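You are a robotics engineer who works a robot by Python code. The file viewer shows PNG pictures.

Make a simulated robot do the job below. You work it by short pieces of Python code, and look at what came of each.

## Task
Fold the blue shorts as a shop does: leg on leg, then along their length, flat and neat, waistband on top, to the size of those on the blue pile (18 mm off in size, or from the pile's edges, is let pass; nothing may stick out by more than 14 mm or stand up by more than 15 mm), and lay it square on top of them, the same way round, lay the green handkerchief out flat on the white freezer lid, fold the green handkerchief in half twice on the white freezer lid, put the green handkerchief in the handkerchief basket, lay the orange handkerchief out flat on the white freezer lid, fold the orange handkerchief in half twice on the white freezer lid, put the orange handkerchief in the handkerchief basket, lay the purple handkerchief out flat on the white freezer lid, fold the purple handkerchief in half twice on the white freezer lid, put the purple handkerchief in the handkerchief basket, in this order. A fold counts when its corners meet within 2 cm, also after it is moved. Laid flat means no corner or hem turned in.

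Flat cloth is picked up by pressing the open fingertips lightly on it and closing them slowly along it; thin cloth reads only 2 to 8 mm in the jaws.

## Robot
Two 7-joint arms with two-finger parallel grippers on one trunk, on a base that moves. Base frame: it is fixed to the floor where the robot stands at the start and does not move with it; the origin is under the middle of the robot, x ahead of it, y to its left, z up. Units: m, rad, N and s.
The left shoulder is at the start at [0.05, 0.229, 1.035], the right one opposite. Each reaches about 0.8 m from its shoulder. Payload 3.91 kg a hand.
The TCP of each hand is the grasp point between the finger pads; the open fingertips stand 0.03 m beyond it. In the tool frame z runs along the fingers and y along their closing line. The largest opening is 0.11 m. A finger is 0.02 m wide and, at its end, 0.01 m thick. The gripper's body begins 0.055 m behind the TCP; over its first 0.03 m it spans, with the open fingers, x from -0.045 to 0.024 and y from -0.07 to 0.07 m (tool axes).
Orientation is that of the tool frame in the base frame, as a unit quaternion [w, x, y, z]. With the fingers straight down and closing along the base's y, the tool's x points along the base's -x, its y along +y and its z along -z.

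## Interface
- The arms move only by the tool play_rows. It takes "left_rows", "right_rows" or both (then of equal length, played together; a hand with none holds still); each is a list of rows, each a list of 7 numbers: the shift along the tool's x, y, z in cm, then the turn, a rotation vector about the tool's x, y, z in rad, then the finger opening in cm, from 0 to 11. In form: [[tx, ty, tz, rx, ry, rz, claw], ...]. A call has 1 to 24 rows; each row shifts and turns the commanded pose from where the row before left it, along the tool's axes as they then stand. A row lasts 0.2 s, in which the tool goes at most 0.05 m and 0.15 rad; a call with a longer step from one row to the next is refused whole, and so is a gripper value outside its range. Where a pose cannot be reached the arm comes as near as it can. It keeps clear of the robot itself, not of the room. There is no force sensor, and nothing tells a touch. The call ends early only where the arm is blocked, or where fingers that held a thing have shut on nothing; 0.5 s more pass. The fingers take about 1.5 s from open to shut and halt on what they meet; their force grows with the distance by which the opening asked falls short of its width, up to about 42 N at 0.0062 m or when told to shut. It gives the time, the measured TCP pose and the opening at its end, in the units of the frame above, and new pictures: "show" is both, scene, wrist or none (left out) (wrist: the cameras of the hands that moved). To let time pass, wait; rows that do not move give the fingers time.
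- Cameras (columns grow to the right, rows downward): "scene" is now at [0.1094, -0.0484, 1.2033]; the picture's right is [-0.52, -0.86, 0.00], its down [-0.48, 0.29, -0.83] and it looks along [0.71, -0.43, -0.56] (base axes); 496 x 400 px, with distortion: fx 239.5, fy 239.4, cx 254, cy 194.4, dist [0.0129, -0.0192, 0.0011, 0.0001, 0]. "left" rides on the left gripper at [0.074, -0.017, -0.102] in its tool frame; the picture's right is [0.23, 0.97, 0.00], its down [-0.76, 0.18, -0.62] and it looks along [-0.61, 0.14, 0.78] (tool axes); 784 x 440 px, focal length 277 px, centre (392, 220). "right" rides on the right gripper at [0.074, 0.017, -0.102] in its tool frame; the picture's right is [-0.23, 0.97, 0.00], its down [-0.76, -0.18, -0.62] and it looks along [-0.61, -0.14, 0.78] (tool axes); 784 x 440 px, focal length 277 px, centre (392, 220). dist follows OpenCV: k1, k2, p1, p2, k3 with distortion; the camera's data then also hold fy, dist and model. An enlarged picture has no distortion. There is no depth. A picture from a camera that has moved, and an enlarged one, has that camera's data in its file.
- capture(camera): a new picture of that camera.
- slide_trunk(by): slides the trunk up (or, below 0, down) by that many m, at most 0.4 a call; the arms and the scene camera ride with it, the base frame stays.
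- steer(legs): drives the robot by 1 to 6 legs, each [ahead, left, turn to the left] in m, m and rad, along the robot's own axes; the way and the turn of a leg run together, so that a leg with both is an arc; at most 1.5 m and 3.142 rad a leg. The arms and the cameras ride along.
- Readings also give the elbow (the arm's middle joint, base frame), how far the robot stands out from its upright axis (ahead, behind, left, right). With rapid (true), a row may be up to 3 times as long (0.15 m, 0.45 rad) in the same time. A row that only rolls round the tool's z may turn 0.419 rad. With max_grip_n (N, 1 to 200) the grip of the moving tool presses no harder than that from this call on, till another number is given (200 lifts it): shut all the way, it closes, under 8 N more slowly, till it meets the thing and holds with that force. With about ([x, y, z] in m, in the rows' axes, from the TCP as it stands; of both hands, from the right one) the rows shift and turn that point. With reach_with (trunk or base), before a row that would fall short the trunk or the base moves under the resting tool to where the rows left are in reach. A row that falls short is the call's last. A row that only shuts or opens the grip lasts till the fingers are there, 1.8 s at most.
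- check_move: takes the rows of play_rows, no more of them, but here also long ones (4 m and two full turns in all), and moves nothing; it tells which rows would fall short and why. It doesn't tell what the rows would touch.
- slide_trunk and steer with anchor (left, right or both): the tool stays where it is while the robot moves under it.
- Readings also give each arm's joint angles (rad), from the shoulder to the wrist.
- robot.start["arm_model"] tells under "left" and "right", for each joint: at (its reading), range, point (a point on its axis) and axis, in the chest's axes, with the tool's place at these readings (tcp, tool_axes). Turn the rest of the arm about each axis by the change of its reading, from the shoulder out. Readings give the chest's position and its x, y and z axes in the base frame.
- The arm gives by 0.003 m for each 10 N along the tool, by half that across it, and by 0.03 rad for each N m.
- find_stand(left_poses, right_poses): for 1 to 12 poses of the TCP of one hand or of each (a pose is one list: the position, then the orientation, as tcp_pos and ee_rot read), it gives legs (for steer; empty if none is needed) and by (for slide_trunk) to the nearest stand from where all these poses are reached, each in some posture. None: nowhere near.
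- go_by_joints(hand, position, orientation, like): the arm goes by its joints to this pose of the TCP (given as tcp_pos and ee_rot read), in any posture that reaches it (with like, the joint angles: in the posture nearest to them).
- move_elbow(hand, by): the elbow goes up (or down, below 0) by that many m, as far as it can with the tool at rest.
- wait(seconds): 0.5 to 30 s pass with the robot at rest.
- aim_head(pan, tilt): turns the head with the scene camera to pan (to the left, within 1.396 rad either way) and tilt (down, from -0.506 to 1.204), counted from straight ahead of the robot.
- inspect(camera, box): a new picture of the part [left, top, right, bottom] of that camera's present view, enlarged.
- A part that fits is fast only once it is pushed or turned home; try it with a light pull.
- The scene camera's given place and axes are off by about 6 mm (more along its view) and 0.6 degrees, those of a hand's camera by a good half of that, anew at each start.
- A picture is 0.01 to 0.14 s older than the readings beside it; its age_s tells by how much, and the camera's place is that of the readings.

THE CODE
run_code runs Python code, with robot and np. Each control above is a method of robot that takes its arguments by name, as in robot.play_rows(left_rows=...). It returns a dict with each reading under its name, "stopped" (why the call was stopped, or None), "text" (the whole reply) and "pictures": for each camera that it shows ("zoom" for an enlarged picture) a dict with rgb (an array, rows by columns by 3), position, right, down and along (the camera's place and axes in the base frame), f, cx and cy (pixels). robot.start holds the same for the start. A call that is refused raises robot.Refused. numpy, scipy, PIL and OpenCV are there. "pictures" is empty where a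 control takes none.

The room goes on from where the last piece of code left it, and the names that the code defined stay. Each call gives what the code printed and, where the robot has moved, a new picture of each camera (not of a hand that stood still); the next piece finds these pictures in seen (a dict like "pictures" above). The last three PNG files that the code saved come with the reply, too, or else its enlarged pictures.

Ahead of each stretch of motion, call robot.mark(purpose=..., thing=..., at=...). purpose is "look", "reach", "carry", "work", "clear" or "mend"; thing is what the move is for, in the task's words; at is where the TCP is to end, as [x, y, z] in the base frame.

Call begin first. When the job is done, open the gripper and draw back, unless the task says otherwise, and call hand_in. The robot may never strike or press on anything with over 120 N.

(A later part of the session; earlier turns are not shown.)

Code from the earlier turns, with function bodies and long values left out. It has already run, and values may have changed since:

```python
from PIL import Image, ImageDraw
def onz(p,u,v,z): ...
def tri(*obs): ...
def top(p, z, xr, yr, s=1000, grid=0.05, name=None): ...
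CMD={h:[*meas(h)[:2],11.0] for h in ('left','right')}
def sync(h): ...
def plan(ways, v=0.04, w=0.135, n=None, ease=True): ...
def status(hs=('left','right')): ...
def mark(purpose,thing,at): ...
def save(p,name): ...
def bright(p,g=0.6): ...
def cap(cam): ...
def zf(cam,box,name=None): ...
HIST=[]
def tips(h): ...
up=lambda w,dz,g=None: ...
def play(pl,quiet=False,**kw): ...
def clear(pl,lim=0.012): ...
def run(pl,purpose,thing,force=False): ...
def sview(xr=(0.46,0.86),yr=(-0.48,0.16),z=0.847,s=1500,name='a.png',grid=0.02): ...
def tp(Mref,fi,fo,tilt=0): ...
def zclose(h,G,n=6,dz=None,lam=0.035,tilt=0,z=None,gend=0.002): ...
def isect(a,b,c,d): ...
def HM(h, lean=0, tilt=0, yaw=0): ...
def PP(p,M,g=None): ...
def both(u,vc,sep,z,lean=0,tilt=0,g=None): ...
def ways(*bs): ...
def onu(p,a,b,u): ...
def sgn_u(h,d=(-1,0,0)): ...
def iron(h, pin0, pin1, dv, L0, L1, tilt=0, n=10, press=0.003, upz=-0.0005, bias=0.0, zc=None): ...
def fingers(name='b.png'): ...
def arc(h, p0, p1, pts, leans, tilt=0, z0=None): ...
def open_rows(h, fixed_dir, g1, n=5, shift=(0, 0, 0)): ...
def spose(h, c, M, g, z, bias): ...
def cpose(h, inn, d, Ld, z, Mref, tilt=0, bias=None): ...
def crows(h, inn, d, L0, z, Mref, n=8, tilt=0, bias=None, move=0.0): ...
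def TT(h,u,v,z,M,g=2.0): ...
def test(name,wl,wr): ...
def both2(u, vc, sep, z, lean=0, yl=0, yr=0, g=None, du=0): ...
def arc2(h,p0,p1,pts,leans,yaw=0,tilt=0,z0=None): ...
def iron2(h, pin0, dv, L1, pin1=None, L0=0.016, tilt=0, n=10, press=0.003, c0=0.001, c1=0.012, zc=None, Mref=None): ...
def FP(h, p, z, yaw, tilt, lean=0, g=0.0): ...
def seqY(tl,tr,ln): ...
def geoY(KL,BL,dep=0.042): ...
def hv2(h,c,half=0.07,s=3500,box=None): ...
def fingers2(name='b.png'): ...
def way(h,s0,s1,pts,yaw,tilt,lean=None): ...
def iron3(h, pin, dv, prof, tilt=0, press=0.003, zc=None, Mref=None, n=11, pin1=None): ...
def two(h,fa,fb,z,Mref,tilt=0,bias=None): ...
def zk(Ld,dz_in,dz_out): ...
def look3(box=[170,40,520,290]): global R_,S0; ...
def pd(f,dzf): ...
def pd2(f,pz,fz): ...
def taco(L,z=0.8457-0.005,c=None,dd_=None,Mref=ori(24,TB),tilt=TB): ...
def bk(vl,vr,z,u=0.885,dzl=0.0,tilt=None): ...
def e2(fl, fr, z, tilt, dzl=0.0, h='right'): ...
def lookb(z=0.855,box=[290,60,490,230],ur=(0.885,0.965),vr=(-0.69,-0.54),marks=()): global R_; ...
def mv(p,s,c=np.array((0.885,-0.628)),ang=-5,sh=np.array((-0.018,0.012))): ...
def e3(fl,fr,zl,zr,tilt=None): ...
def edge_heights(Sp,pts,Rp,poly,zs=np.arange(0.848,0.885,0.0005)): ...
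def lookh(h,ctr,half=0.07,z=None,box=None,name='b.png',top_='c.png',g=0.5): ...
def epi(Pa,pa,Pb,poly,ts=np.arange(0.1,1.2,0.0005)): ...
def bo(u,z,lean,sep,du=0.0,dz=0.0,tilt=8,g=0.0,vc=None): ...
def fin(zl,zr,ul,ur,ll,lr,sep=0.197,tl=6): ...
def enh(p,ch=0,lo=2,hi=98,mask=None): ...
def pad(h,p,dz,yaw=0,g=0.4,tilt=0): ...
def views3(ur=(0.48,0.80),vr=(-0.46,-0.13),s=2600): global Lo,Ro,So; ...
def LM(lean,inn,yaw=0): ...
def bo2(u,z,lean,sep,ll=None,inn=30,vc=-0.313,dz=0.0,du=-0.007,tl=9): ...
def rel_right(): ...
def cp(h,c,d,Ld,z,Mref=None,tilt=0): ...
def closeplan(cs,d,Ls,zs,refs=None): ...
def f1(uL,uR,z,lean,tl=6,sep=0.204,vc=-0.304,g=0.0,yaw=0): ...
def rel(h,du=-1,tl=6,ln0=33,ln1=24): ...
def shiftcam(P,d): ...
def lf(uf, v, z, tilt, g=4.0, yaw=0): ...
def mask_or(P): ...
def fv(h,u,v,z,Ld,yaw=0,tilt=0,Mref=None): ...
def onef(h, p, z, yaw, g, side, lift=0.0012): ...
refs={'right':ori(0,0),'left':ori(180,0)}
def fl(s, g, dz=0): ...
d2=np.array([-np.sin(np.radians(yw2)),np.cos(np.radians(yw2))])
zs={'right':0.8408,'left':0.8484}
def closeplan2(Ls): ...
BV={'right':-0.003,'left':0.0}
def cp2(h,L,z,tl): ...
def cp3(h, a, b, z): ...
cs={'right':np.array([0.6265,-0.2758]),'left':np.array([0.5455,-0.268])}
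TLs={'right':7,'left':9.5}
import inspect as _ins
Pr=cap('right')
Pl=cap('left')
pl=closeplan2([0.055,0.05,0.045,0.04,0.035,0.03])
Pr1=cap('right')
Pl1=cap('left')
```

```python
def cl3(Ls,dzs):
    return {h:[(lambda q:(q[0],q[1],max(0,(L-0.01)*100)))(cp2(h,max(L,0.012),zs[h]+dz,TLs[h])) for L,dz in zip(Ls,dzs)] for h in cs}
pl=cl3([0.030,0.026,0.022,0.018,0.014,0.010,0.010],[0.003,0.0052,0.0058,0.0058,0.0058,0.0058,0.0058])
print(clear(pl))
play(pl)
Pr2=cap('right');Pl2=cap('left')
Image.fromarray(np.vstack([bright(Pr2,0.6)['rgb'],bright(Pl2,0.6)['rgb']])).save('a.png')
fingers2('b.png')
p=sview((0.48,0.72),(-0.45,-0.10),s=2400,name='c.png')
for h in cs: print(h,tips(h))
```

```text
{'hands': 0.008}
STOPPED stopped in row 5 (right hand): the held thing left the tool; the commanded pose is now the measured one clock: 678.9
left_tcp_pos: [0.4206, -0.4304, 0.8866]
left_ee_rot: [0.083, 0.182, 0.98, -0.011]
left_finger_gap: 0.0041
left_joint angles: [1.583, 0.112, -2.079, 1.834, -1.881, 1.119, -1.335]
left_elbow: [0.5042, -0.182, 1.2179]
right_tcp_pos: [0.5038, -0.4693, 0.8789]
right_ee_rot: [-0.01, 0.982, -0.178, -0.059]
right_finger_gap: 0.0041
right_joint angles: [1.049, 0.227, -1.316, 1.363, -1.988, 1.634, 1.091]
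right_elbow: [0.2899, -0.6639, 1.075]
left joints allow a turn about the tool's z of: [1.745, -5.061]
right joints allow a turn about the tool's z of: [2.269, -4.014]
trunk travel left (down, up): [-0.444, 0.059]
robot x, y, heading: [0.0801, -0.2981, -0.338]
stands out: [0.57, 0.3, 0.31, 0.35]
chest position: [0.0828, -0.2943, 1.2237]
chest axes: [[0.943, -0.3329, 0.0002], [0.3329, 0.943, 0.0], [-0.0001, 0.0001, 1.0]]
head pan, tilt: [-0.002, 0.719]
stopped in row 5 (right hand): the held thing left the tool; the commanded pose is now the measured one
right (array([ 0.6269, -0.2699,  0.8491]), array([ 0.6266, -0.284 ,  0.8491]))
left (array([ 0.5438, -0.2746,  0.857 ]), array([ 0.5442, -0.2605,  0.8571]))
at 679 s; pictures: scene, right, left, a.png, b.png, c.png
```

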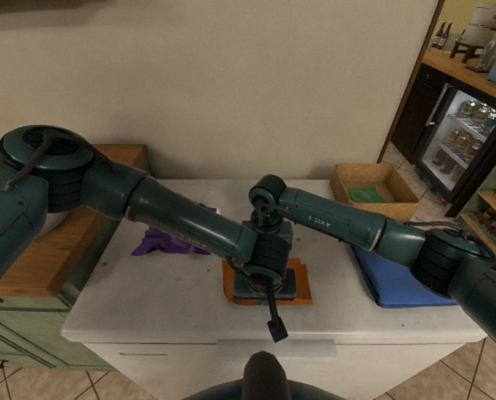

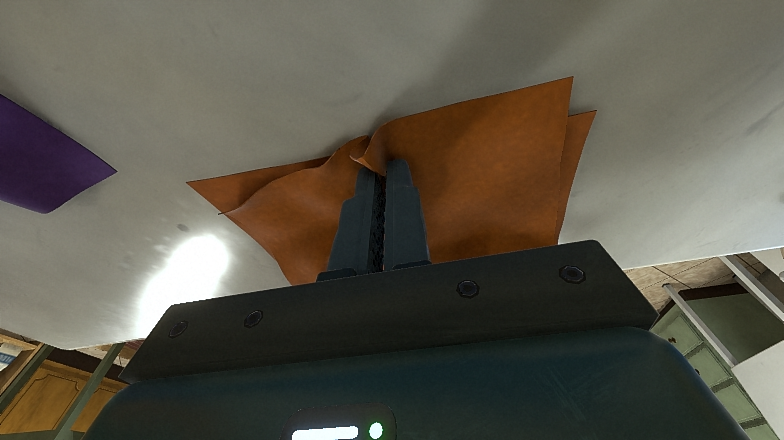

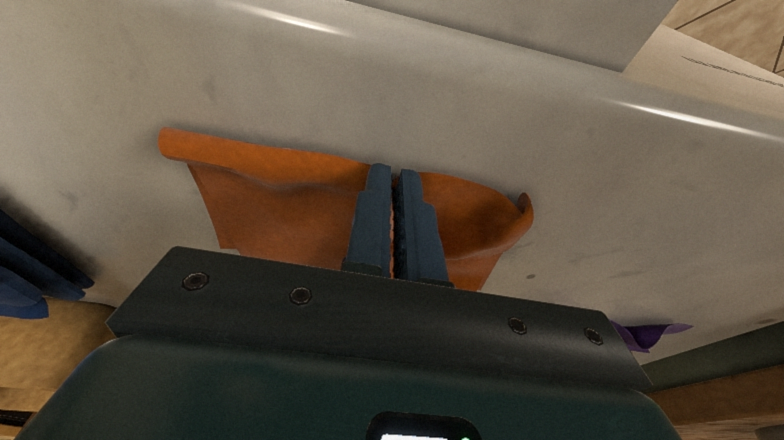

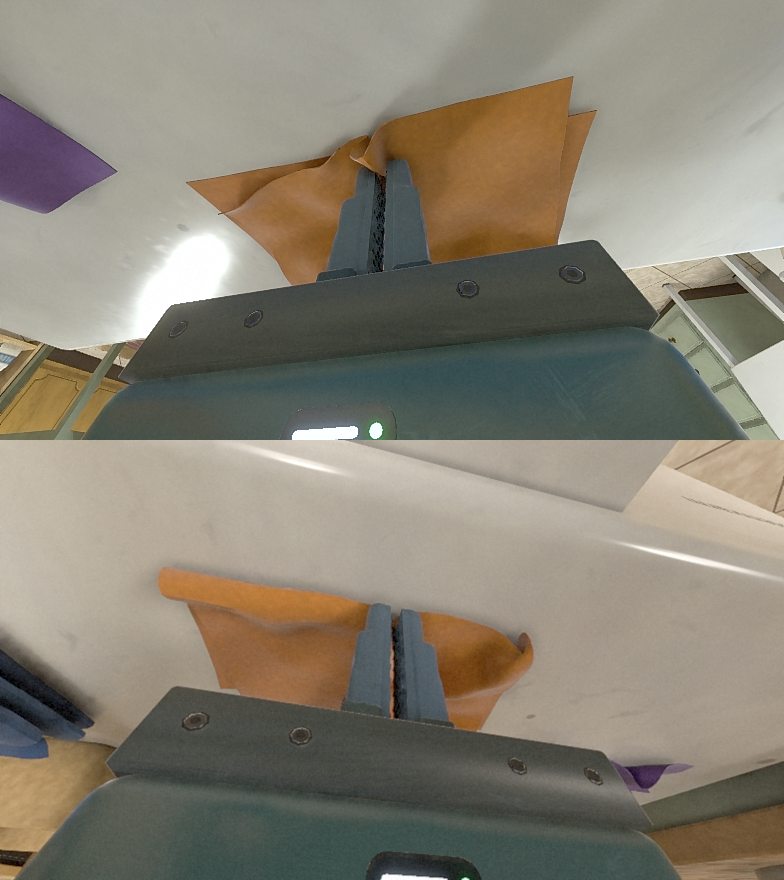

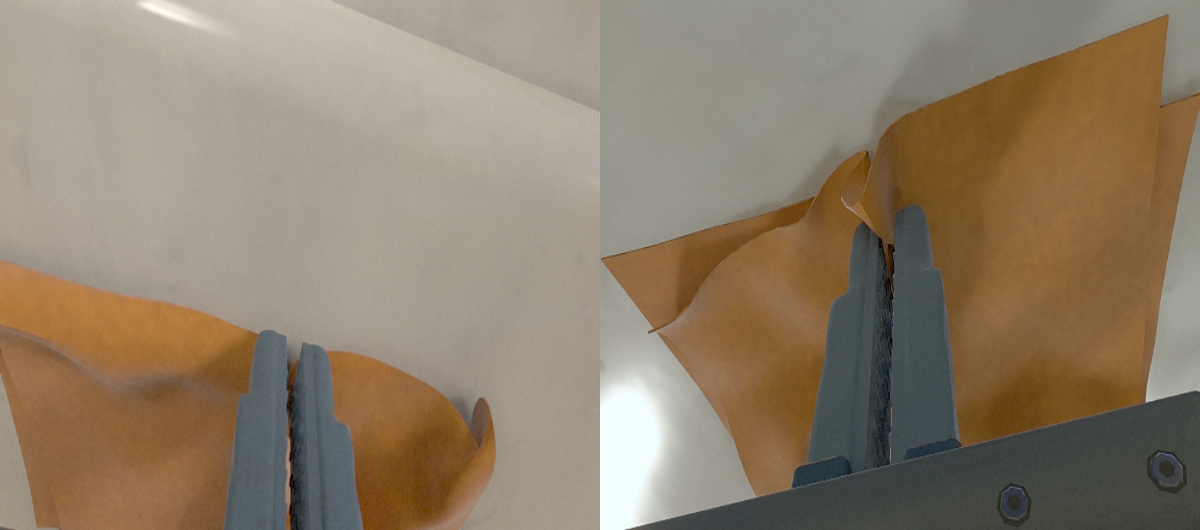

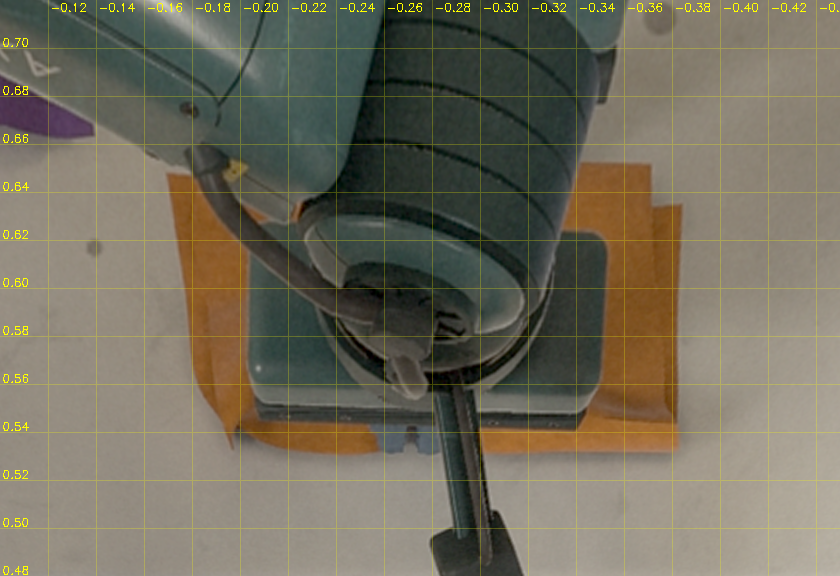

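```python
status();print(CMD['right'][2],CMD['left'][2])
R_=zf('right',[310,105,430,205]);save(bright(R_,0.45),'a.png')
L_=zf('left',[340,135,450,235]);save(bright(L_,0.45),'b.png')
S=zf('scene',[215,250,320,315]);save(bright(S,0.6),'c.png')
print(R_['rgb'].shape,S['rgb'].shape)
```

```text
left pos [ 0.539  -0.2677  0.8866] err mm [0. 0. 0.] rot err 0.0 gap 0.0041 q [1.583, 0.112, -2.079, 1.834, -1.881, 1.119, -1.335] elb [ 0.536  -0.0056  1.2179]
right pos [ 0.6304 -0.2769  0.8789] err mm [0. 0. 0.] rot err 0.0 gap 0.0041 q [1.049, 0.227, -1.316, 1.363, -1.988, 1.634, 1.091] elb [ 0.4926 -0.5312  1.075 ]
base [ 0.1739 -0.255 ] -0.002 chest z 1.2237 out [0.57, 0.3, 0.31, 0.35] t 678.9
0.0 0.0
(440, 784, 3) (394, 496, 3)
at 679 s; pictures: a.png, b.png, c.png
```

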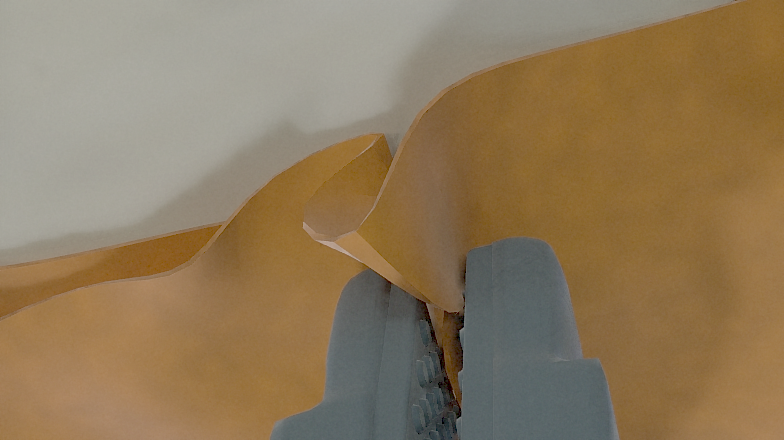

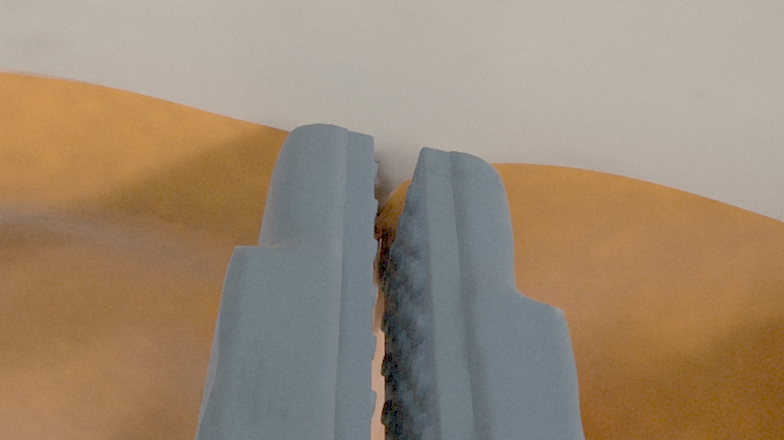

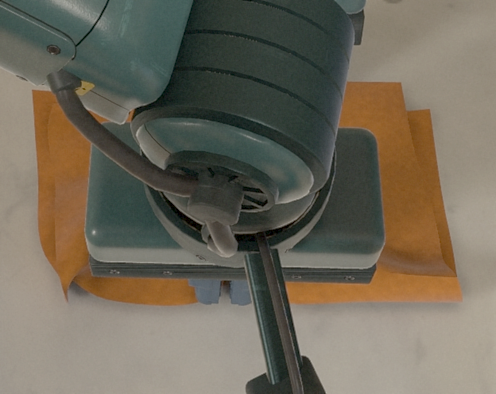

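```python
print(type(HIST),len(HIST) if hasattr(HIST,'__len__') else None)
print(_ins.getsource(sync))
Sc=zf('scene',[215,250,320,315])
Rr=zf('right',[540,60,620,130]);save(bright(Rr,0.5),'a.png')
Rl=zf('right',[170,130,370,260]);save(bright(Rl,0.5),'b.png')
for nm,(x,y) in dict(FR=(573,77),NR=(596,111),NL=(187,182),FL=(218,215)).items():
    print(nm,np.round(onz(Pr2,x,y,0.846),4))
Sc2=shiftcam(Sc,[0.003,-0.003,0.0])
print(tri((Sc,403,82),(Pr2,573,77)),tri((Sc,430,109),(Pr2,596,111)),tri((Sc,33,90),(Pr2,187,182)))
Lz=zf('left',[150,110,390,270]);save(bright(Lz,0.5),'c.png')
```

```text
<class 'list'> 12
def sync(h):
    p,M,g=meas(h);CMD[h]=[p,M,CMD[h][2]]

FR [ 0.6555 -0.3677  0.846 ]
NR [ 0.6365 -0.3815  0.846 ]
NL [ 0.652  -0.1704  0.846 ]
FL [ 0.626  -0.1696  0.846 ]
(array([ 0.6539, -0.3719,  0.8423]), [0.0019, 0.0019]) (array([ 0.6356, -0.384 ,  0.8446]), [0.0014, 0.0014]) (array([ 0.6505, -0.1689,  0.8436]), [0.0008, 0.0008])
at 679 s; pictures: a.png, b.png, c.png
```

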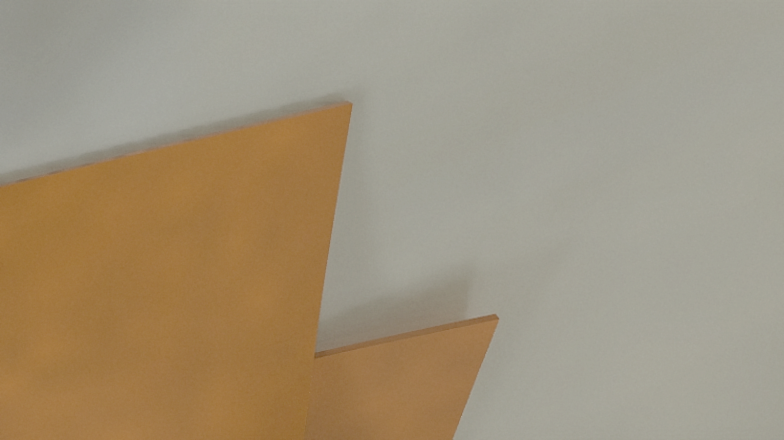

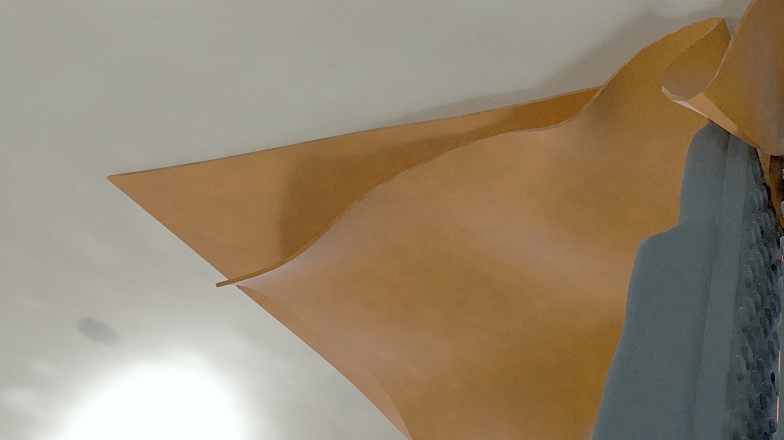

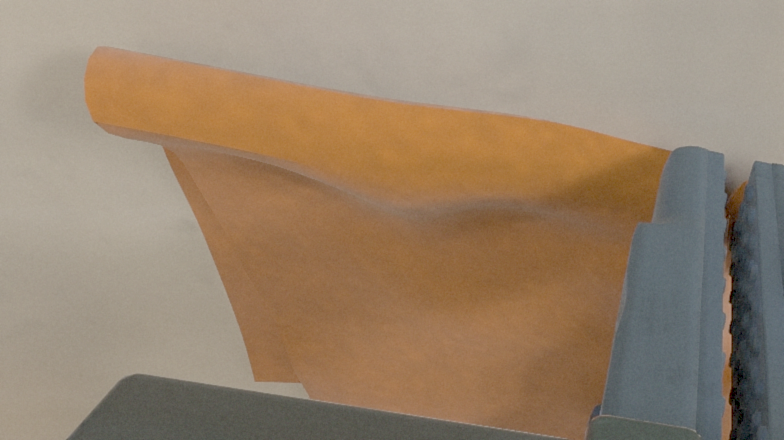

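```python
def cp4(h,a,b,dz=0.0): return cp3(h,a,b,zs[h]+dz)
CMD['left'][2]=0.4;CMD['right'][2]=0.4
fr=[0,0,0.2,0.4,0.6,0.8]
AB={'right':((0.007,0.031),(0.007,0.034)),'left':((0.007,0.023),(0.007,0.021))}
pl={h:[cp4(h,AB[h][0][0]+f*(AB[h][0][1]-AB[h][0][0]),AB[h][1][0]+f*(AB[h][1][1]-AB[h][1][0]),0.003 if i==0 else 0) for i,f in enumerate(fr)] for h in cs}
print(clear(pl),[round(r[2],2) for r in pl['left']],[round(r[2],2) for r in pl['right']])
mark('mend','orange handkerchief (second fold)',pl['right'][-1][0])
play(pl)
def look2():
    global Pr,Pl
    Pr=cap('right');Pl=cap('left')
    Image.fromarray(np.vstack([bright(Pr,0.6)['rgb'][30:330],bright(Pl,0.6)['rgb'][60:360]])).save('a.png')
    fingers2('b.png')
    sview((0.48,0.72),(-0.45,-0.10),s=2400,name='c.png')
    for h in cs: print(h,tips(h))
look2()
```

```text
{'hands': 0.008} [0.4, 0.4, 1.0, 1.6, 2.2, 2.8] [0.4, 0.4, 1.42, 2.44, 3.46, 4.48]
right pos [ 0.6307 -0.2759  0.8761] err mm [0.6 1.2 4.4] rot err 0.005 gap 0.0444 q [1.045, 0.222, -1.318, 1.353, -1.99, 1.625, 1.089] elb [ 0.4923 -0.5302  1.0739]
left pos [ 0.5398 -0.2683  0.8839] err mm [-0.8 -1.3  4.4] rot err 0.006 gap 0.0275 q [1.576, 0.11, -2.082, 1.824, -1.888, 1.114, -1.335] elb [ 0.5355 -0.0057  1.215 ]
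base [ 0.1739 -0.2551] -0.002 chest z 1.2237 out [0.57, 0.3, 0.31, 0.35] t 686.0
right (array([ 0.6279, -0.2485,  0.8464]), array([ 0.6265, -0.3029,  0.8462]))
left (array([ 0.5442, -0.2871,  0.8542]), array([ 0.5453, -0.2496,  0.8544]))
at 686 s; pictures: scene, right, left, a.png, b.png, c.png
```

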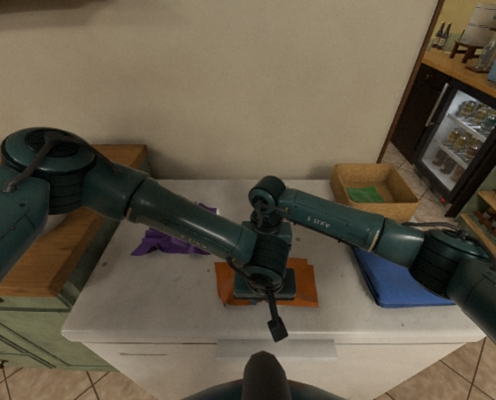

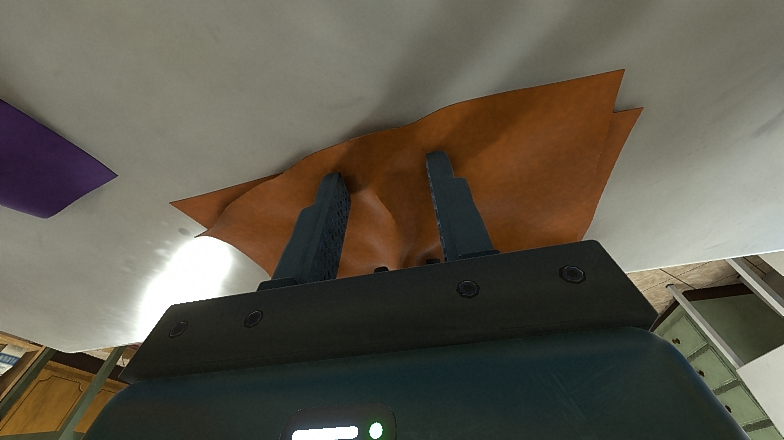

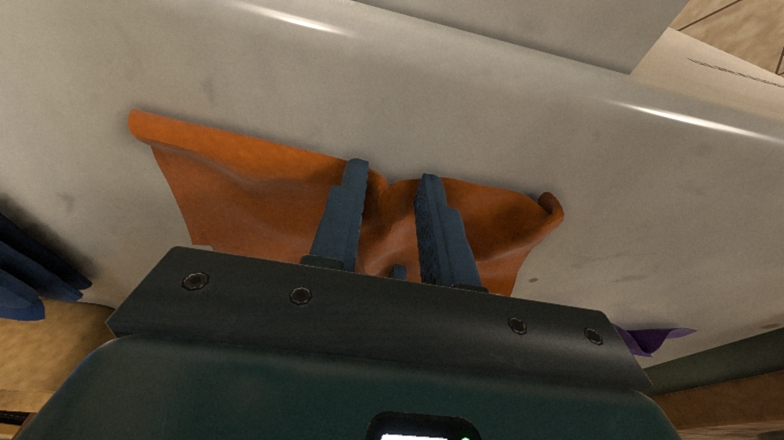

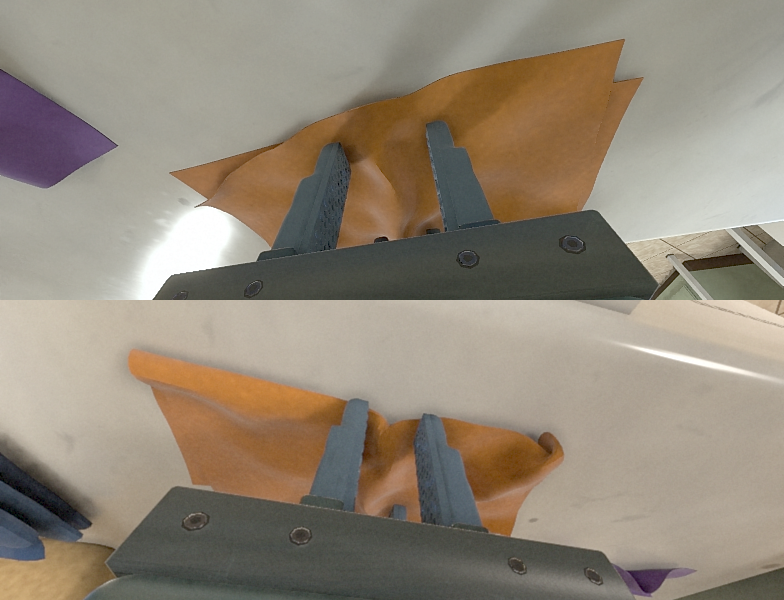

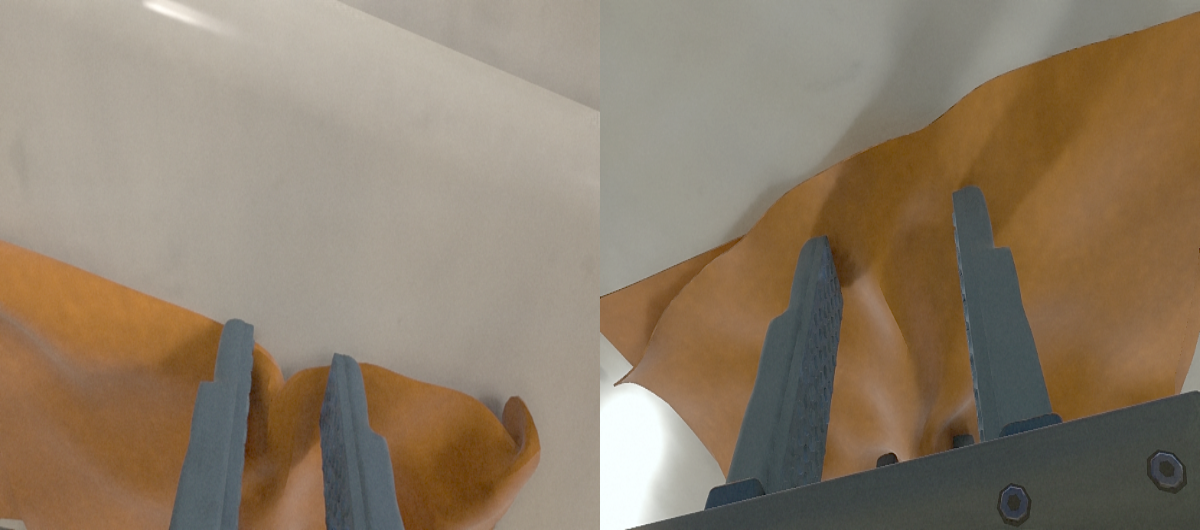

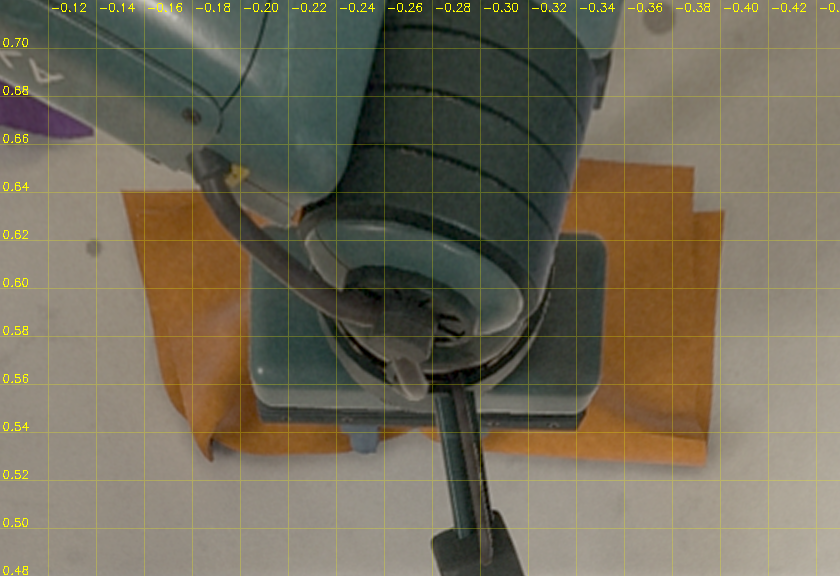

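```python
fr=[0.33,0.66,1.0]
AB={'right':((0.0262,0.0285),(0.0286,0.038)),'left':((0.0198,0.0235),(0.0182,0.0215))}
pl={h:[cp4(h,AB[h][0][0]+f*(AB[h][0][1]-AB[h][0][0]),AB[h][1][0]+f*(AB[h][1][1]-AB[h][1][0])) for i,f in enumerate(fr)] for h in cs}
print(clear(pl),[round(r[2],2) for r in pl['left']],[round(r[2],2) for r in pl['right']])
play(pl)
look2()
```

```text
{'hands': 0.009} [3.03, 3.26, 3.5] [4.87, 5.25, 5.65]
right pos [ 0.6305 -0.2787  0.876 ] err mm [0.5 1.9 4.3] rot err 0.007 gap 0.0563 q [1.044, 0.232, -1.318, 1.363, -1.991, 1.623, 1.087] elb [ 0.4911 -0.5328  1.0741]
left pos [ 0.5396 -0.2675  0.884 ] err mm [-1.  -0.6  4.5] rot err 0.005 gap 0.0354 q [1.574, 0.115, -2.08, 1.826, -1.888, 1.11, -1.34] elb [ 0.5363 -0.0043  1.2151]
base [ 0.1739 -0.255 ] -0.002 chest z 1.2237 out [0.57, 0.3, 0.31, 0.35] t 687.2
right (array([ 0.6279, -0.2454,  0.8462]), array([ 0.6263, -0.3117,  0.8462]))
left (array([ 0.5438, -0.2903,  0.8544]), array([ 0.5452, -0.2449,  0.8544]))
at 687 s; pictures: scene, right, left, a.png, b.png, c.png
```

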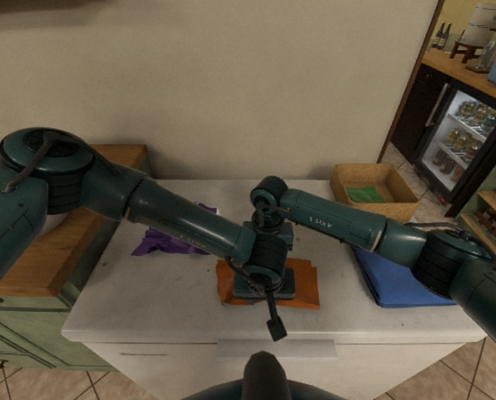

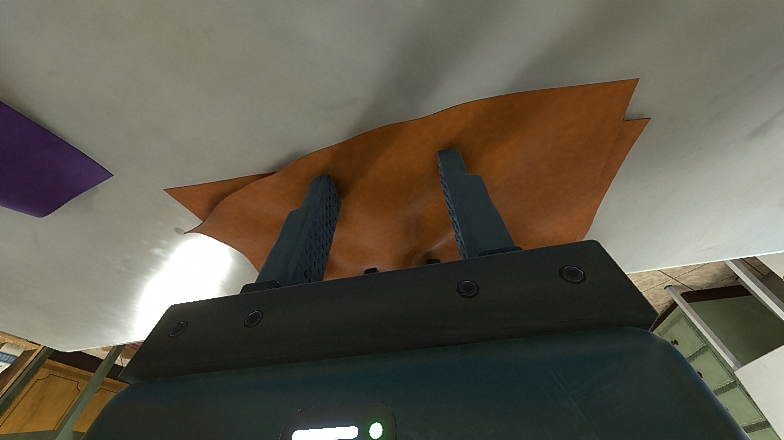

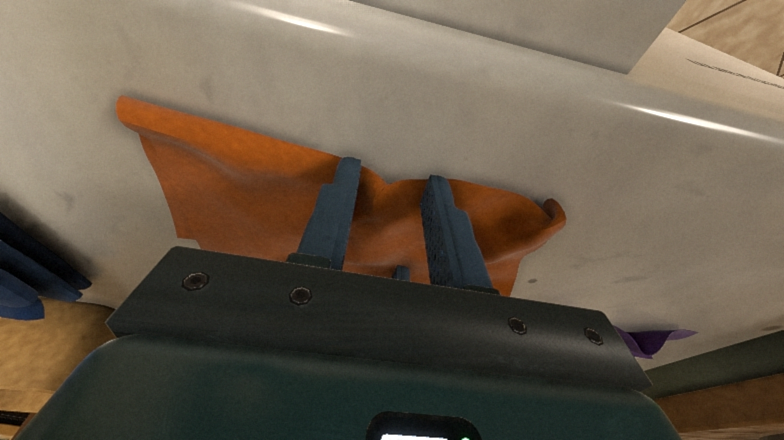

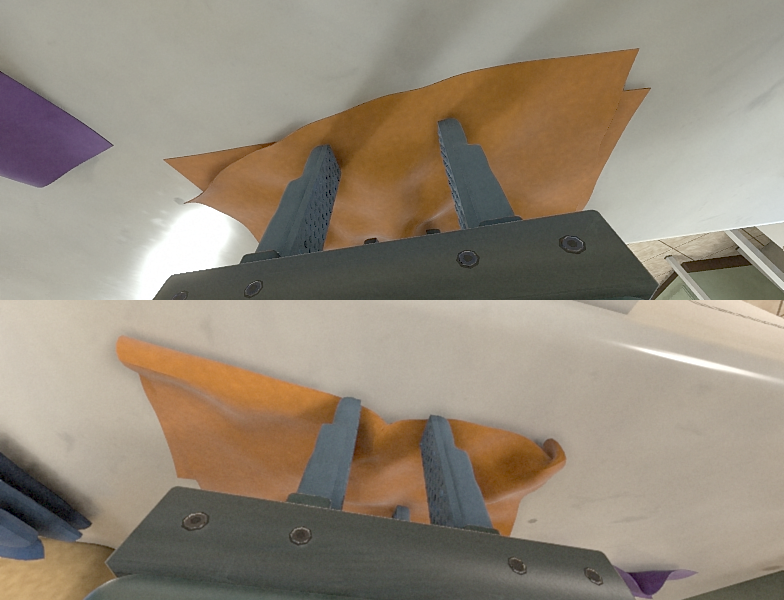

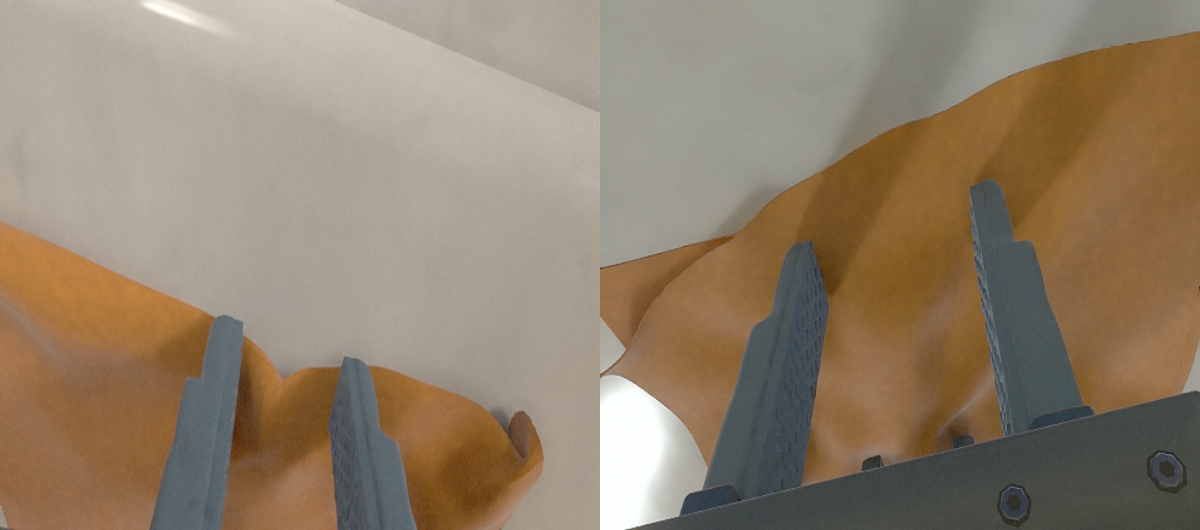

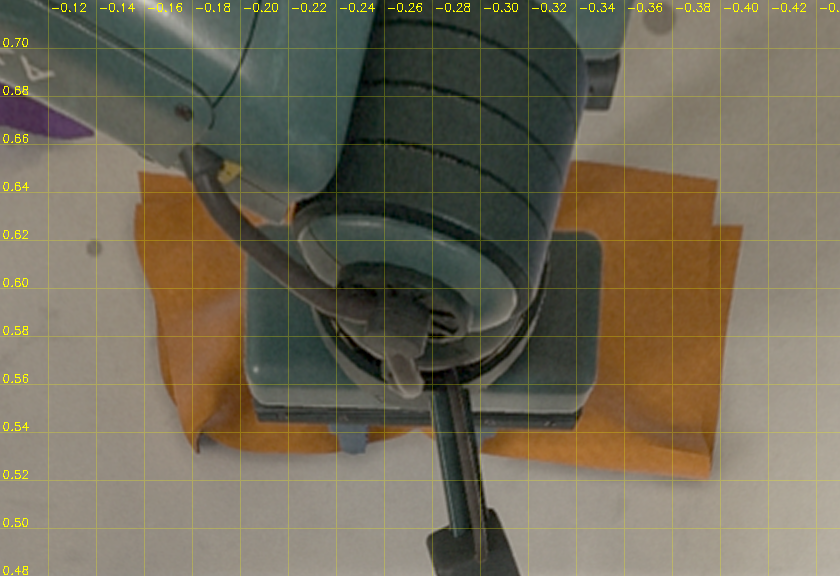

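```python
def cpx(h,c,L,z,tl,d=None,bias=None):
    d=d2 if d is None else np.array(d,float)/np.linalg.norm(d);c=np.array(c,float)
    for s in (tl,-tl):
        q=cpose(h,c+d*L/2,d,max(L,0.012),z,refs[h],s,BV[h] if bias is None else bias)
        if (q[1][0,2]<0)==(h=='right'): return (q[0],q[1],max(0,(L-0.01)*100))
w={'right':[up(CMD['right'],0.014),cpx('right',(0.64,-0.262),0.08,0.868,7),cpx('right',(0.648,-0.24),0.10,0.875,7)],
   'left':[up(CMD['left'],0.014),cpx('left',(0.546,-0.27),0.07,0.876,9.5),cpx('left',(0.547,-0.272),0.10,0.882,9.5)]}
pl=plan(w,v=0.014)
run(pl,'mend','orange handkerchief (square the layers)')
look2()
R_=zf('right',[150,40,720,280]);top(bright(R_,0.5),0.846,(0.60,0.68),(-0.43,-0.13),s=4000,grid=0.01,name='b.png')
```

```text
ok 5 {'hands': 0.01}
right pos [ 0.6514 -0.2406  0.9065] err mm [-0.2 -0.5  0.6] rot err 0.002 gap 0.0902 q [1.126, 0.093, -1.302, 1.203, -1.957, 1.665, 1.068] elb [ 0.5068 -0.4904  1.095 ]
left pos [ 0.5421 -0.2721  0.9133] err mm [ 0.1 -0.2  0.2] rot err 0.005 gap 0.0896 q [1.63, 0.122, -2.032, 1.854, -1.822, 1.152, -1.358] elb [ 0.5361 -0.0035  1.233 ]
base [ 0.1739 -0.255 ] -0.002 chest z 1.2238 out [0.59, 0.3, 0.31, 0.31] t 688.7
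right (array([ 0.649 , -0.1904,  0.8766]), array([ 0.6466, -0.2906,  0.8768]))
left (array([ 0.5456, -0.3219,  0.8835]), array([ 0.5485, -0.2223,  0.8839]))
at 689 s; pictures: scene, right, left, a.png, c.png, b.png
```

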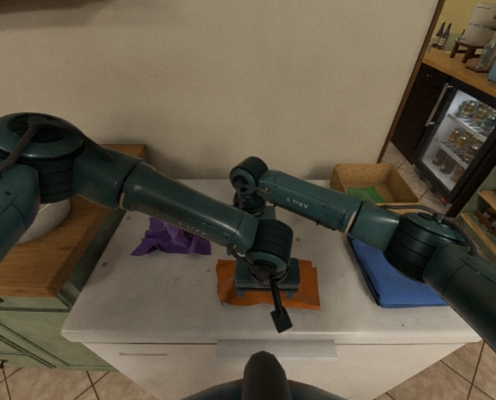

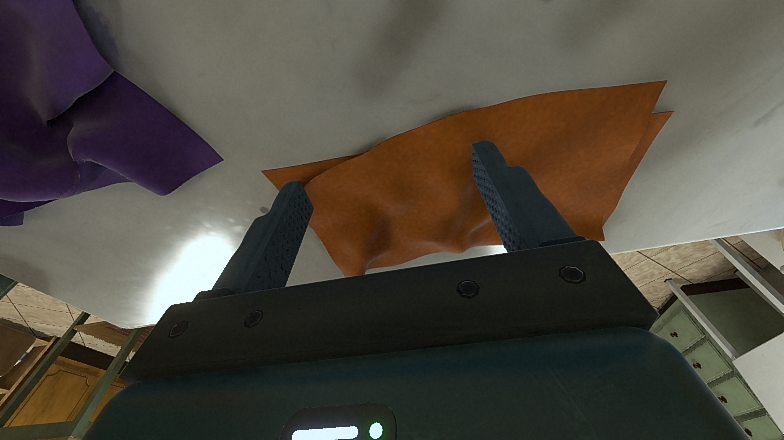

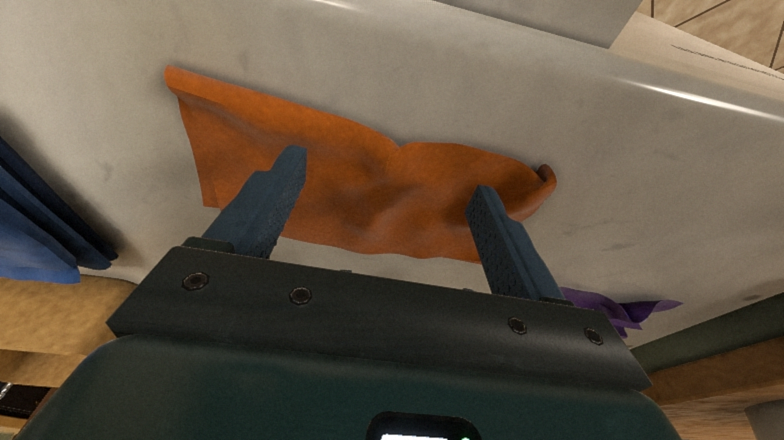

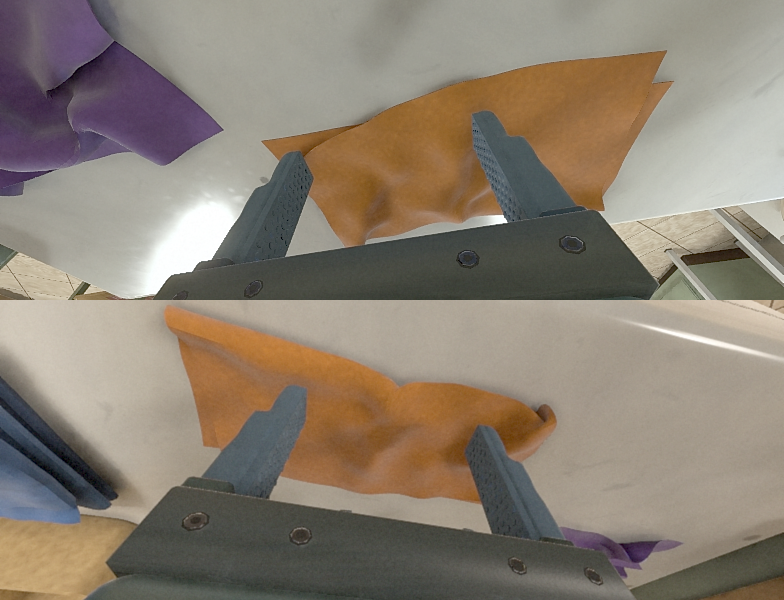

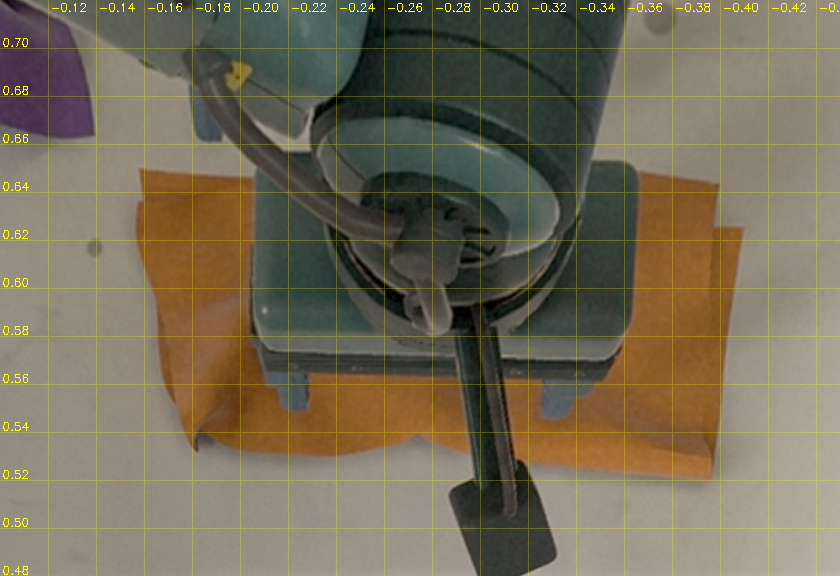

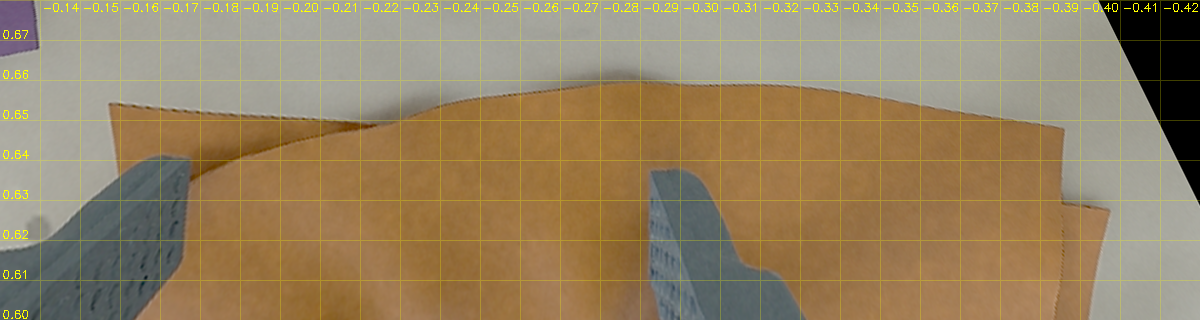

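```python
A_=np.array([0.6535,-0.181]);B_=np.array([0.6585,-0.2845])
dd=(A_-B_);L0=np.linalg.norm(dd);dd/=L0;c0=(A_+B_)/2
def cpy(c,L,z,tl):
    q=cpose('right',np.array(c)+dd*L/2,dd,L,z,refs['right'],tl,BV['right']);return (q[0],q[1],(L-0.01)*100)
for tl in (3,-3):
    q=cpy(c0,L0,0.85,tl);print(tl,q[1][:,2],clear({'right':[q]}))
tl=[t for t in (3,-3) if cpy(c0,L0,0.85,t)[1][0,2]>0][0]
pl=plan({'right':[cpy(c0,L0,0.862,tl),cpy(c0,L0,0.849,tl)]},v=0.012)
run(pl,'mend','orange handkerchief (square the layers)')
R_=zf('right',[230,60,560,250]);save(bright(R_,0.5),'a.png');top(bright(R_,0.5),0.846,(0.61,0.69),(-0.35,-0.13),s=4000,grid=0.01,name='b.png')
print(tips('right'))
```

```text
3 [ 0.0523  0.0015 -0.9986] {'hands': 0.017}
-3 [-0.0522 -0.0035 -0.9986] {'hands': 0.029}
ok 3 {'hands': 0.017}
right pos [ 0.6549 -0.2328  0.8792] err mm [ 0.4 -0.  -0.2] rot err 0.006 gap 0.0934 q [1.091, 0.115, -1.386, 1.293, -2.114, 1.531, 1.086] elb [ 0.5017 -0.4963  1.0838]
base [ 0.1739 -0.255 ] -0.002 chest z 1.2238 out [0.58, 0.3, 0.31, 0.31] t 689.7
(array([ 0.654 , -0.1813,  0.8489]), array([ 0.6591, -0.2845,  0.8496]))
at 690 s; pictures: scene, right, a.png, b.png
```

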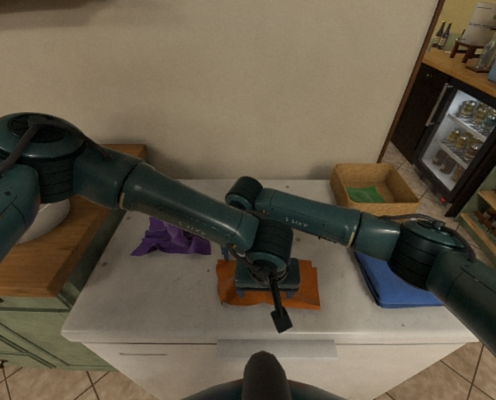

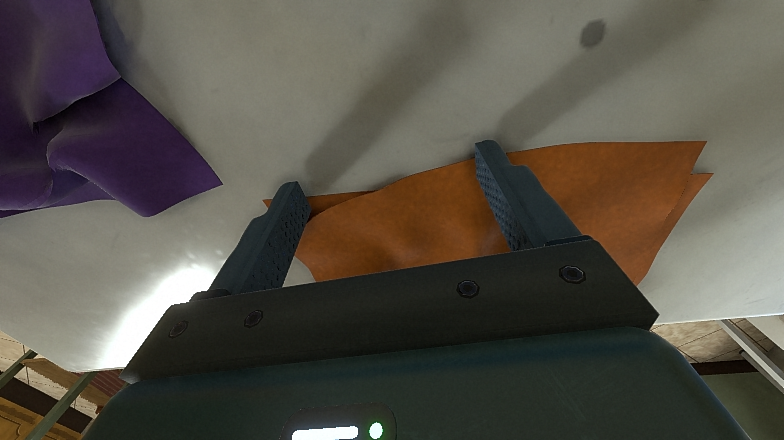

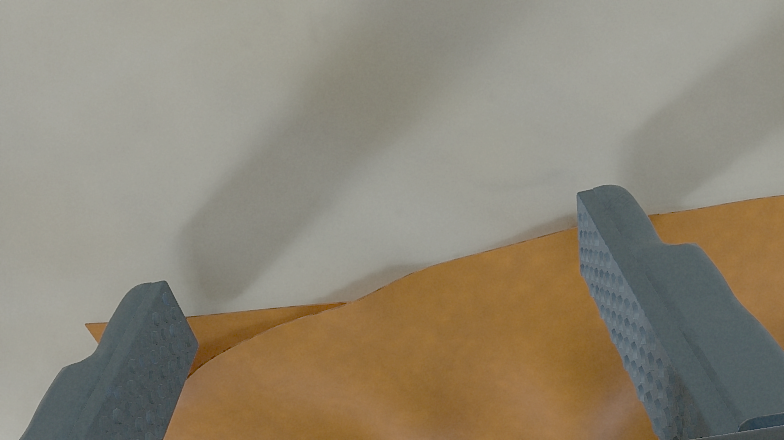

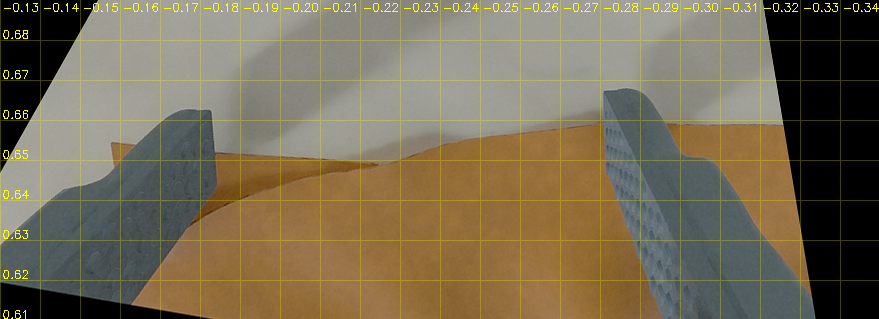

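```python
zc=0.8412
pl={'right':[cpy(c0,L0,0.844,tl),cpy(c0,L0,zc,tl),cpy(c0,L0,zc,tl)]+[cpy(c0-dd*e*0.2,L0+e,zc,tl) for e in (0.0035,0.007,0.0105)]}
play(pl)
def lookR(name='b.png',ur=(0.60,0.68),vr=(-0.43,-0.13)):
    global R_
    R_=zf('right',[170,60,740,280]);save(bright(R_,0.5),'a.png');top(bright(R_,0.5),0.846,ur,vr,s=4000,grid=0.01,name=name)
lookR();sview((0.48,0.72),(-0.45,-0.10),s=2400,name='c.png')
print(tips('right'))
```

```text
right pos [ 0.6544 -0.2334  0.8753] err mm [-0.1  1.5  3.7] rot err 0.009 gap 0.1035 q [1.086, 0.117, -1.389, 1.29, -2.119, 1.52, 1.082] elb [ 0.5006 -0.4964  1.0821]
base [ 0.1739 -0.255 ] -0.002 chest z 1.2238 out [0.58, 0.3, 0.31, 0.31] t 691.1
(array([ 0.6532, -0.1767,  0.8451]), array([ 0.6592, -0.2901,  0.8456]))
at 691 s; pictures: scene, right, a.png, b.png, c.png
```

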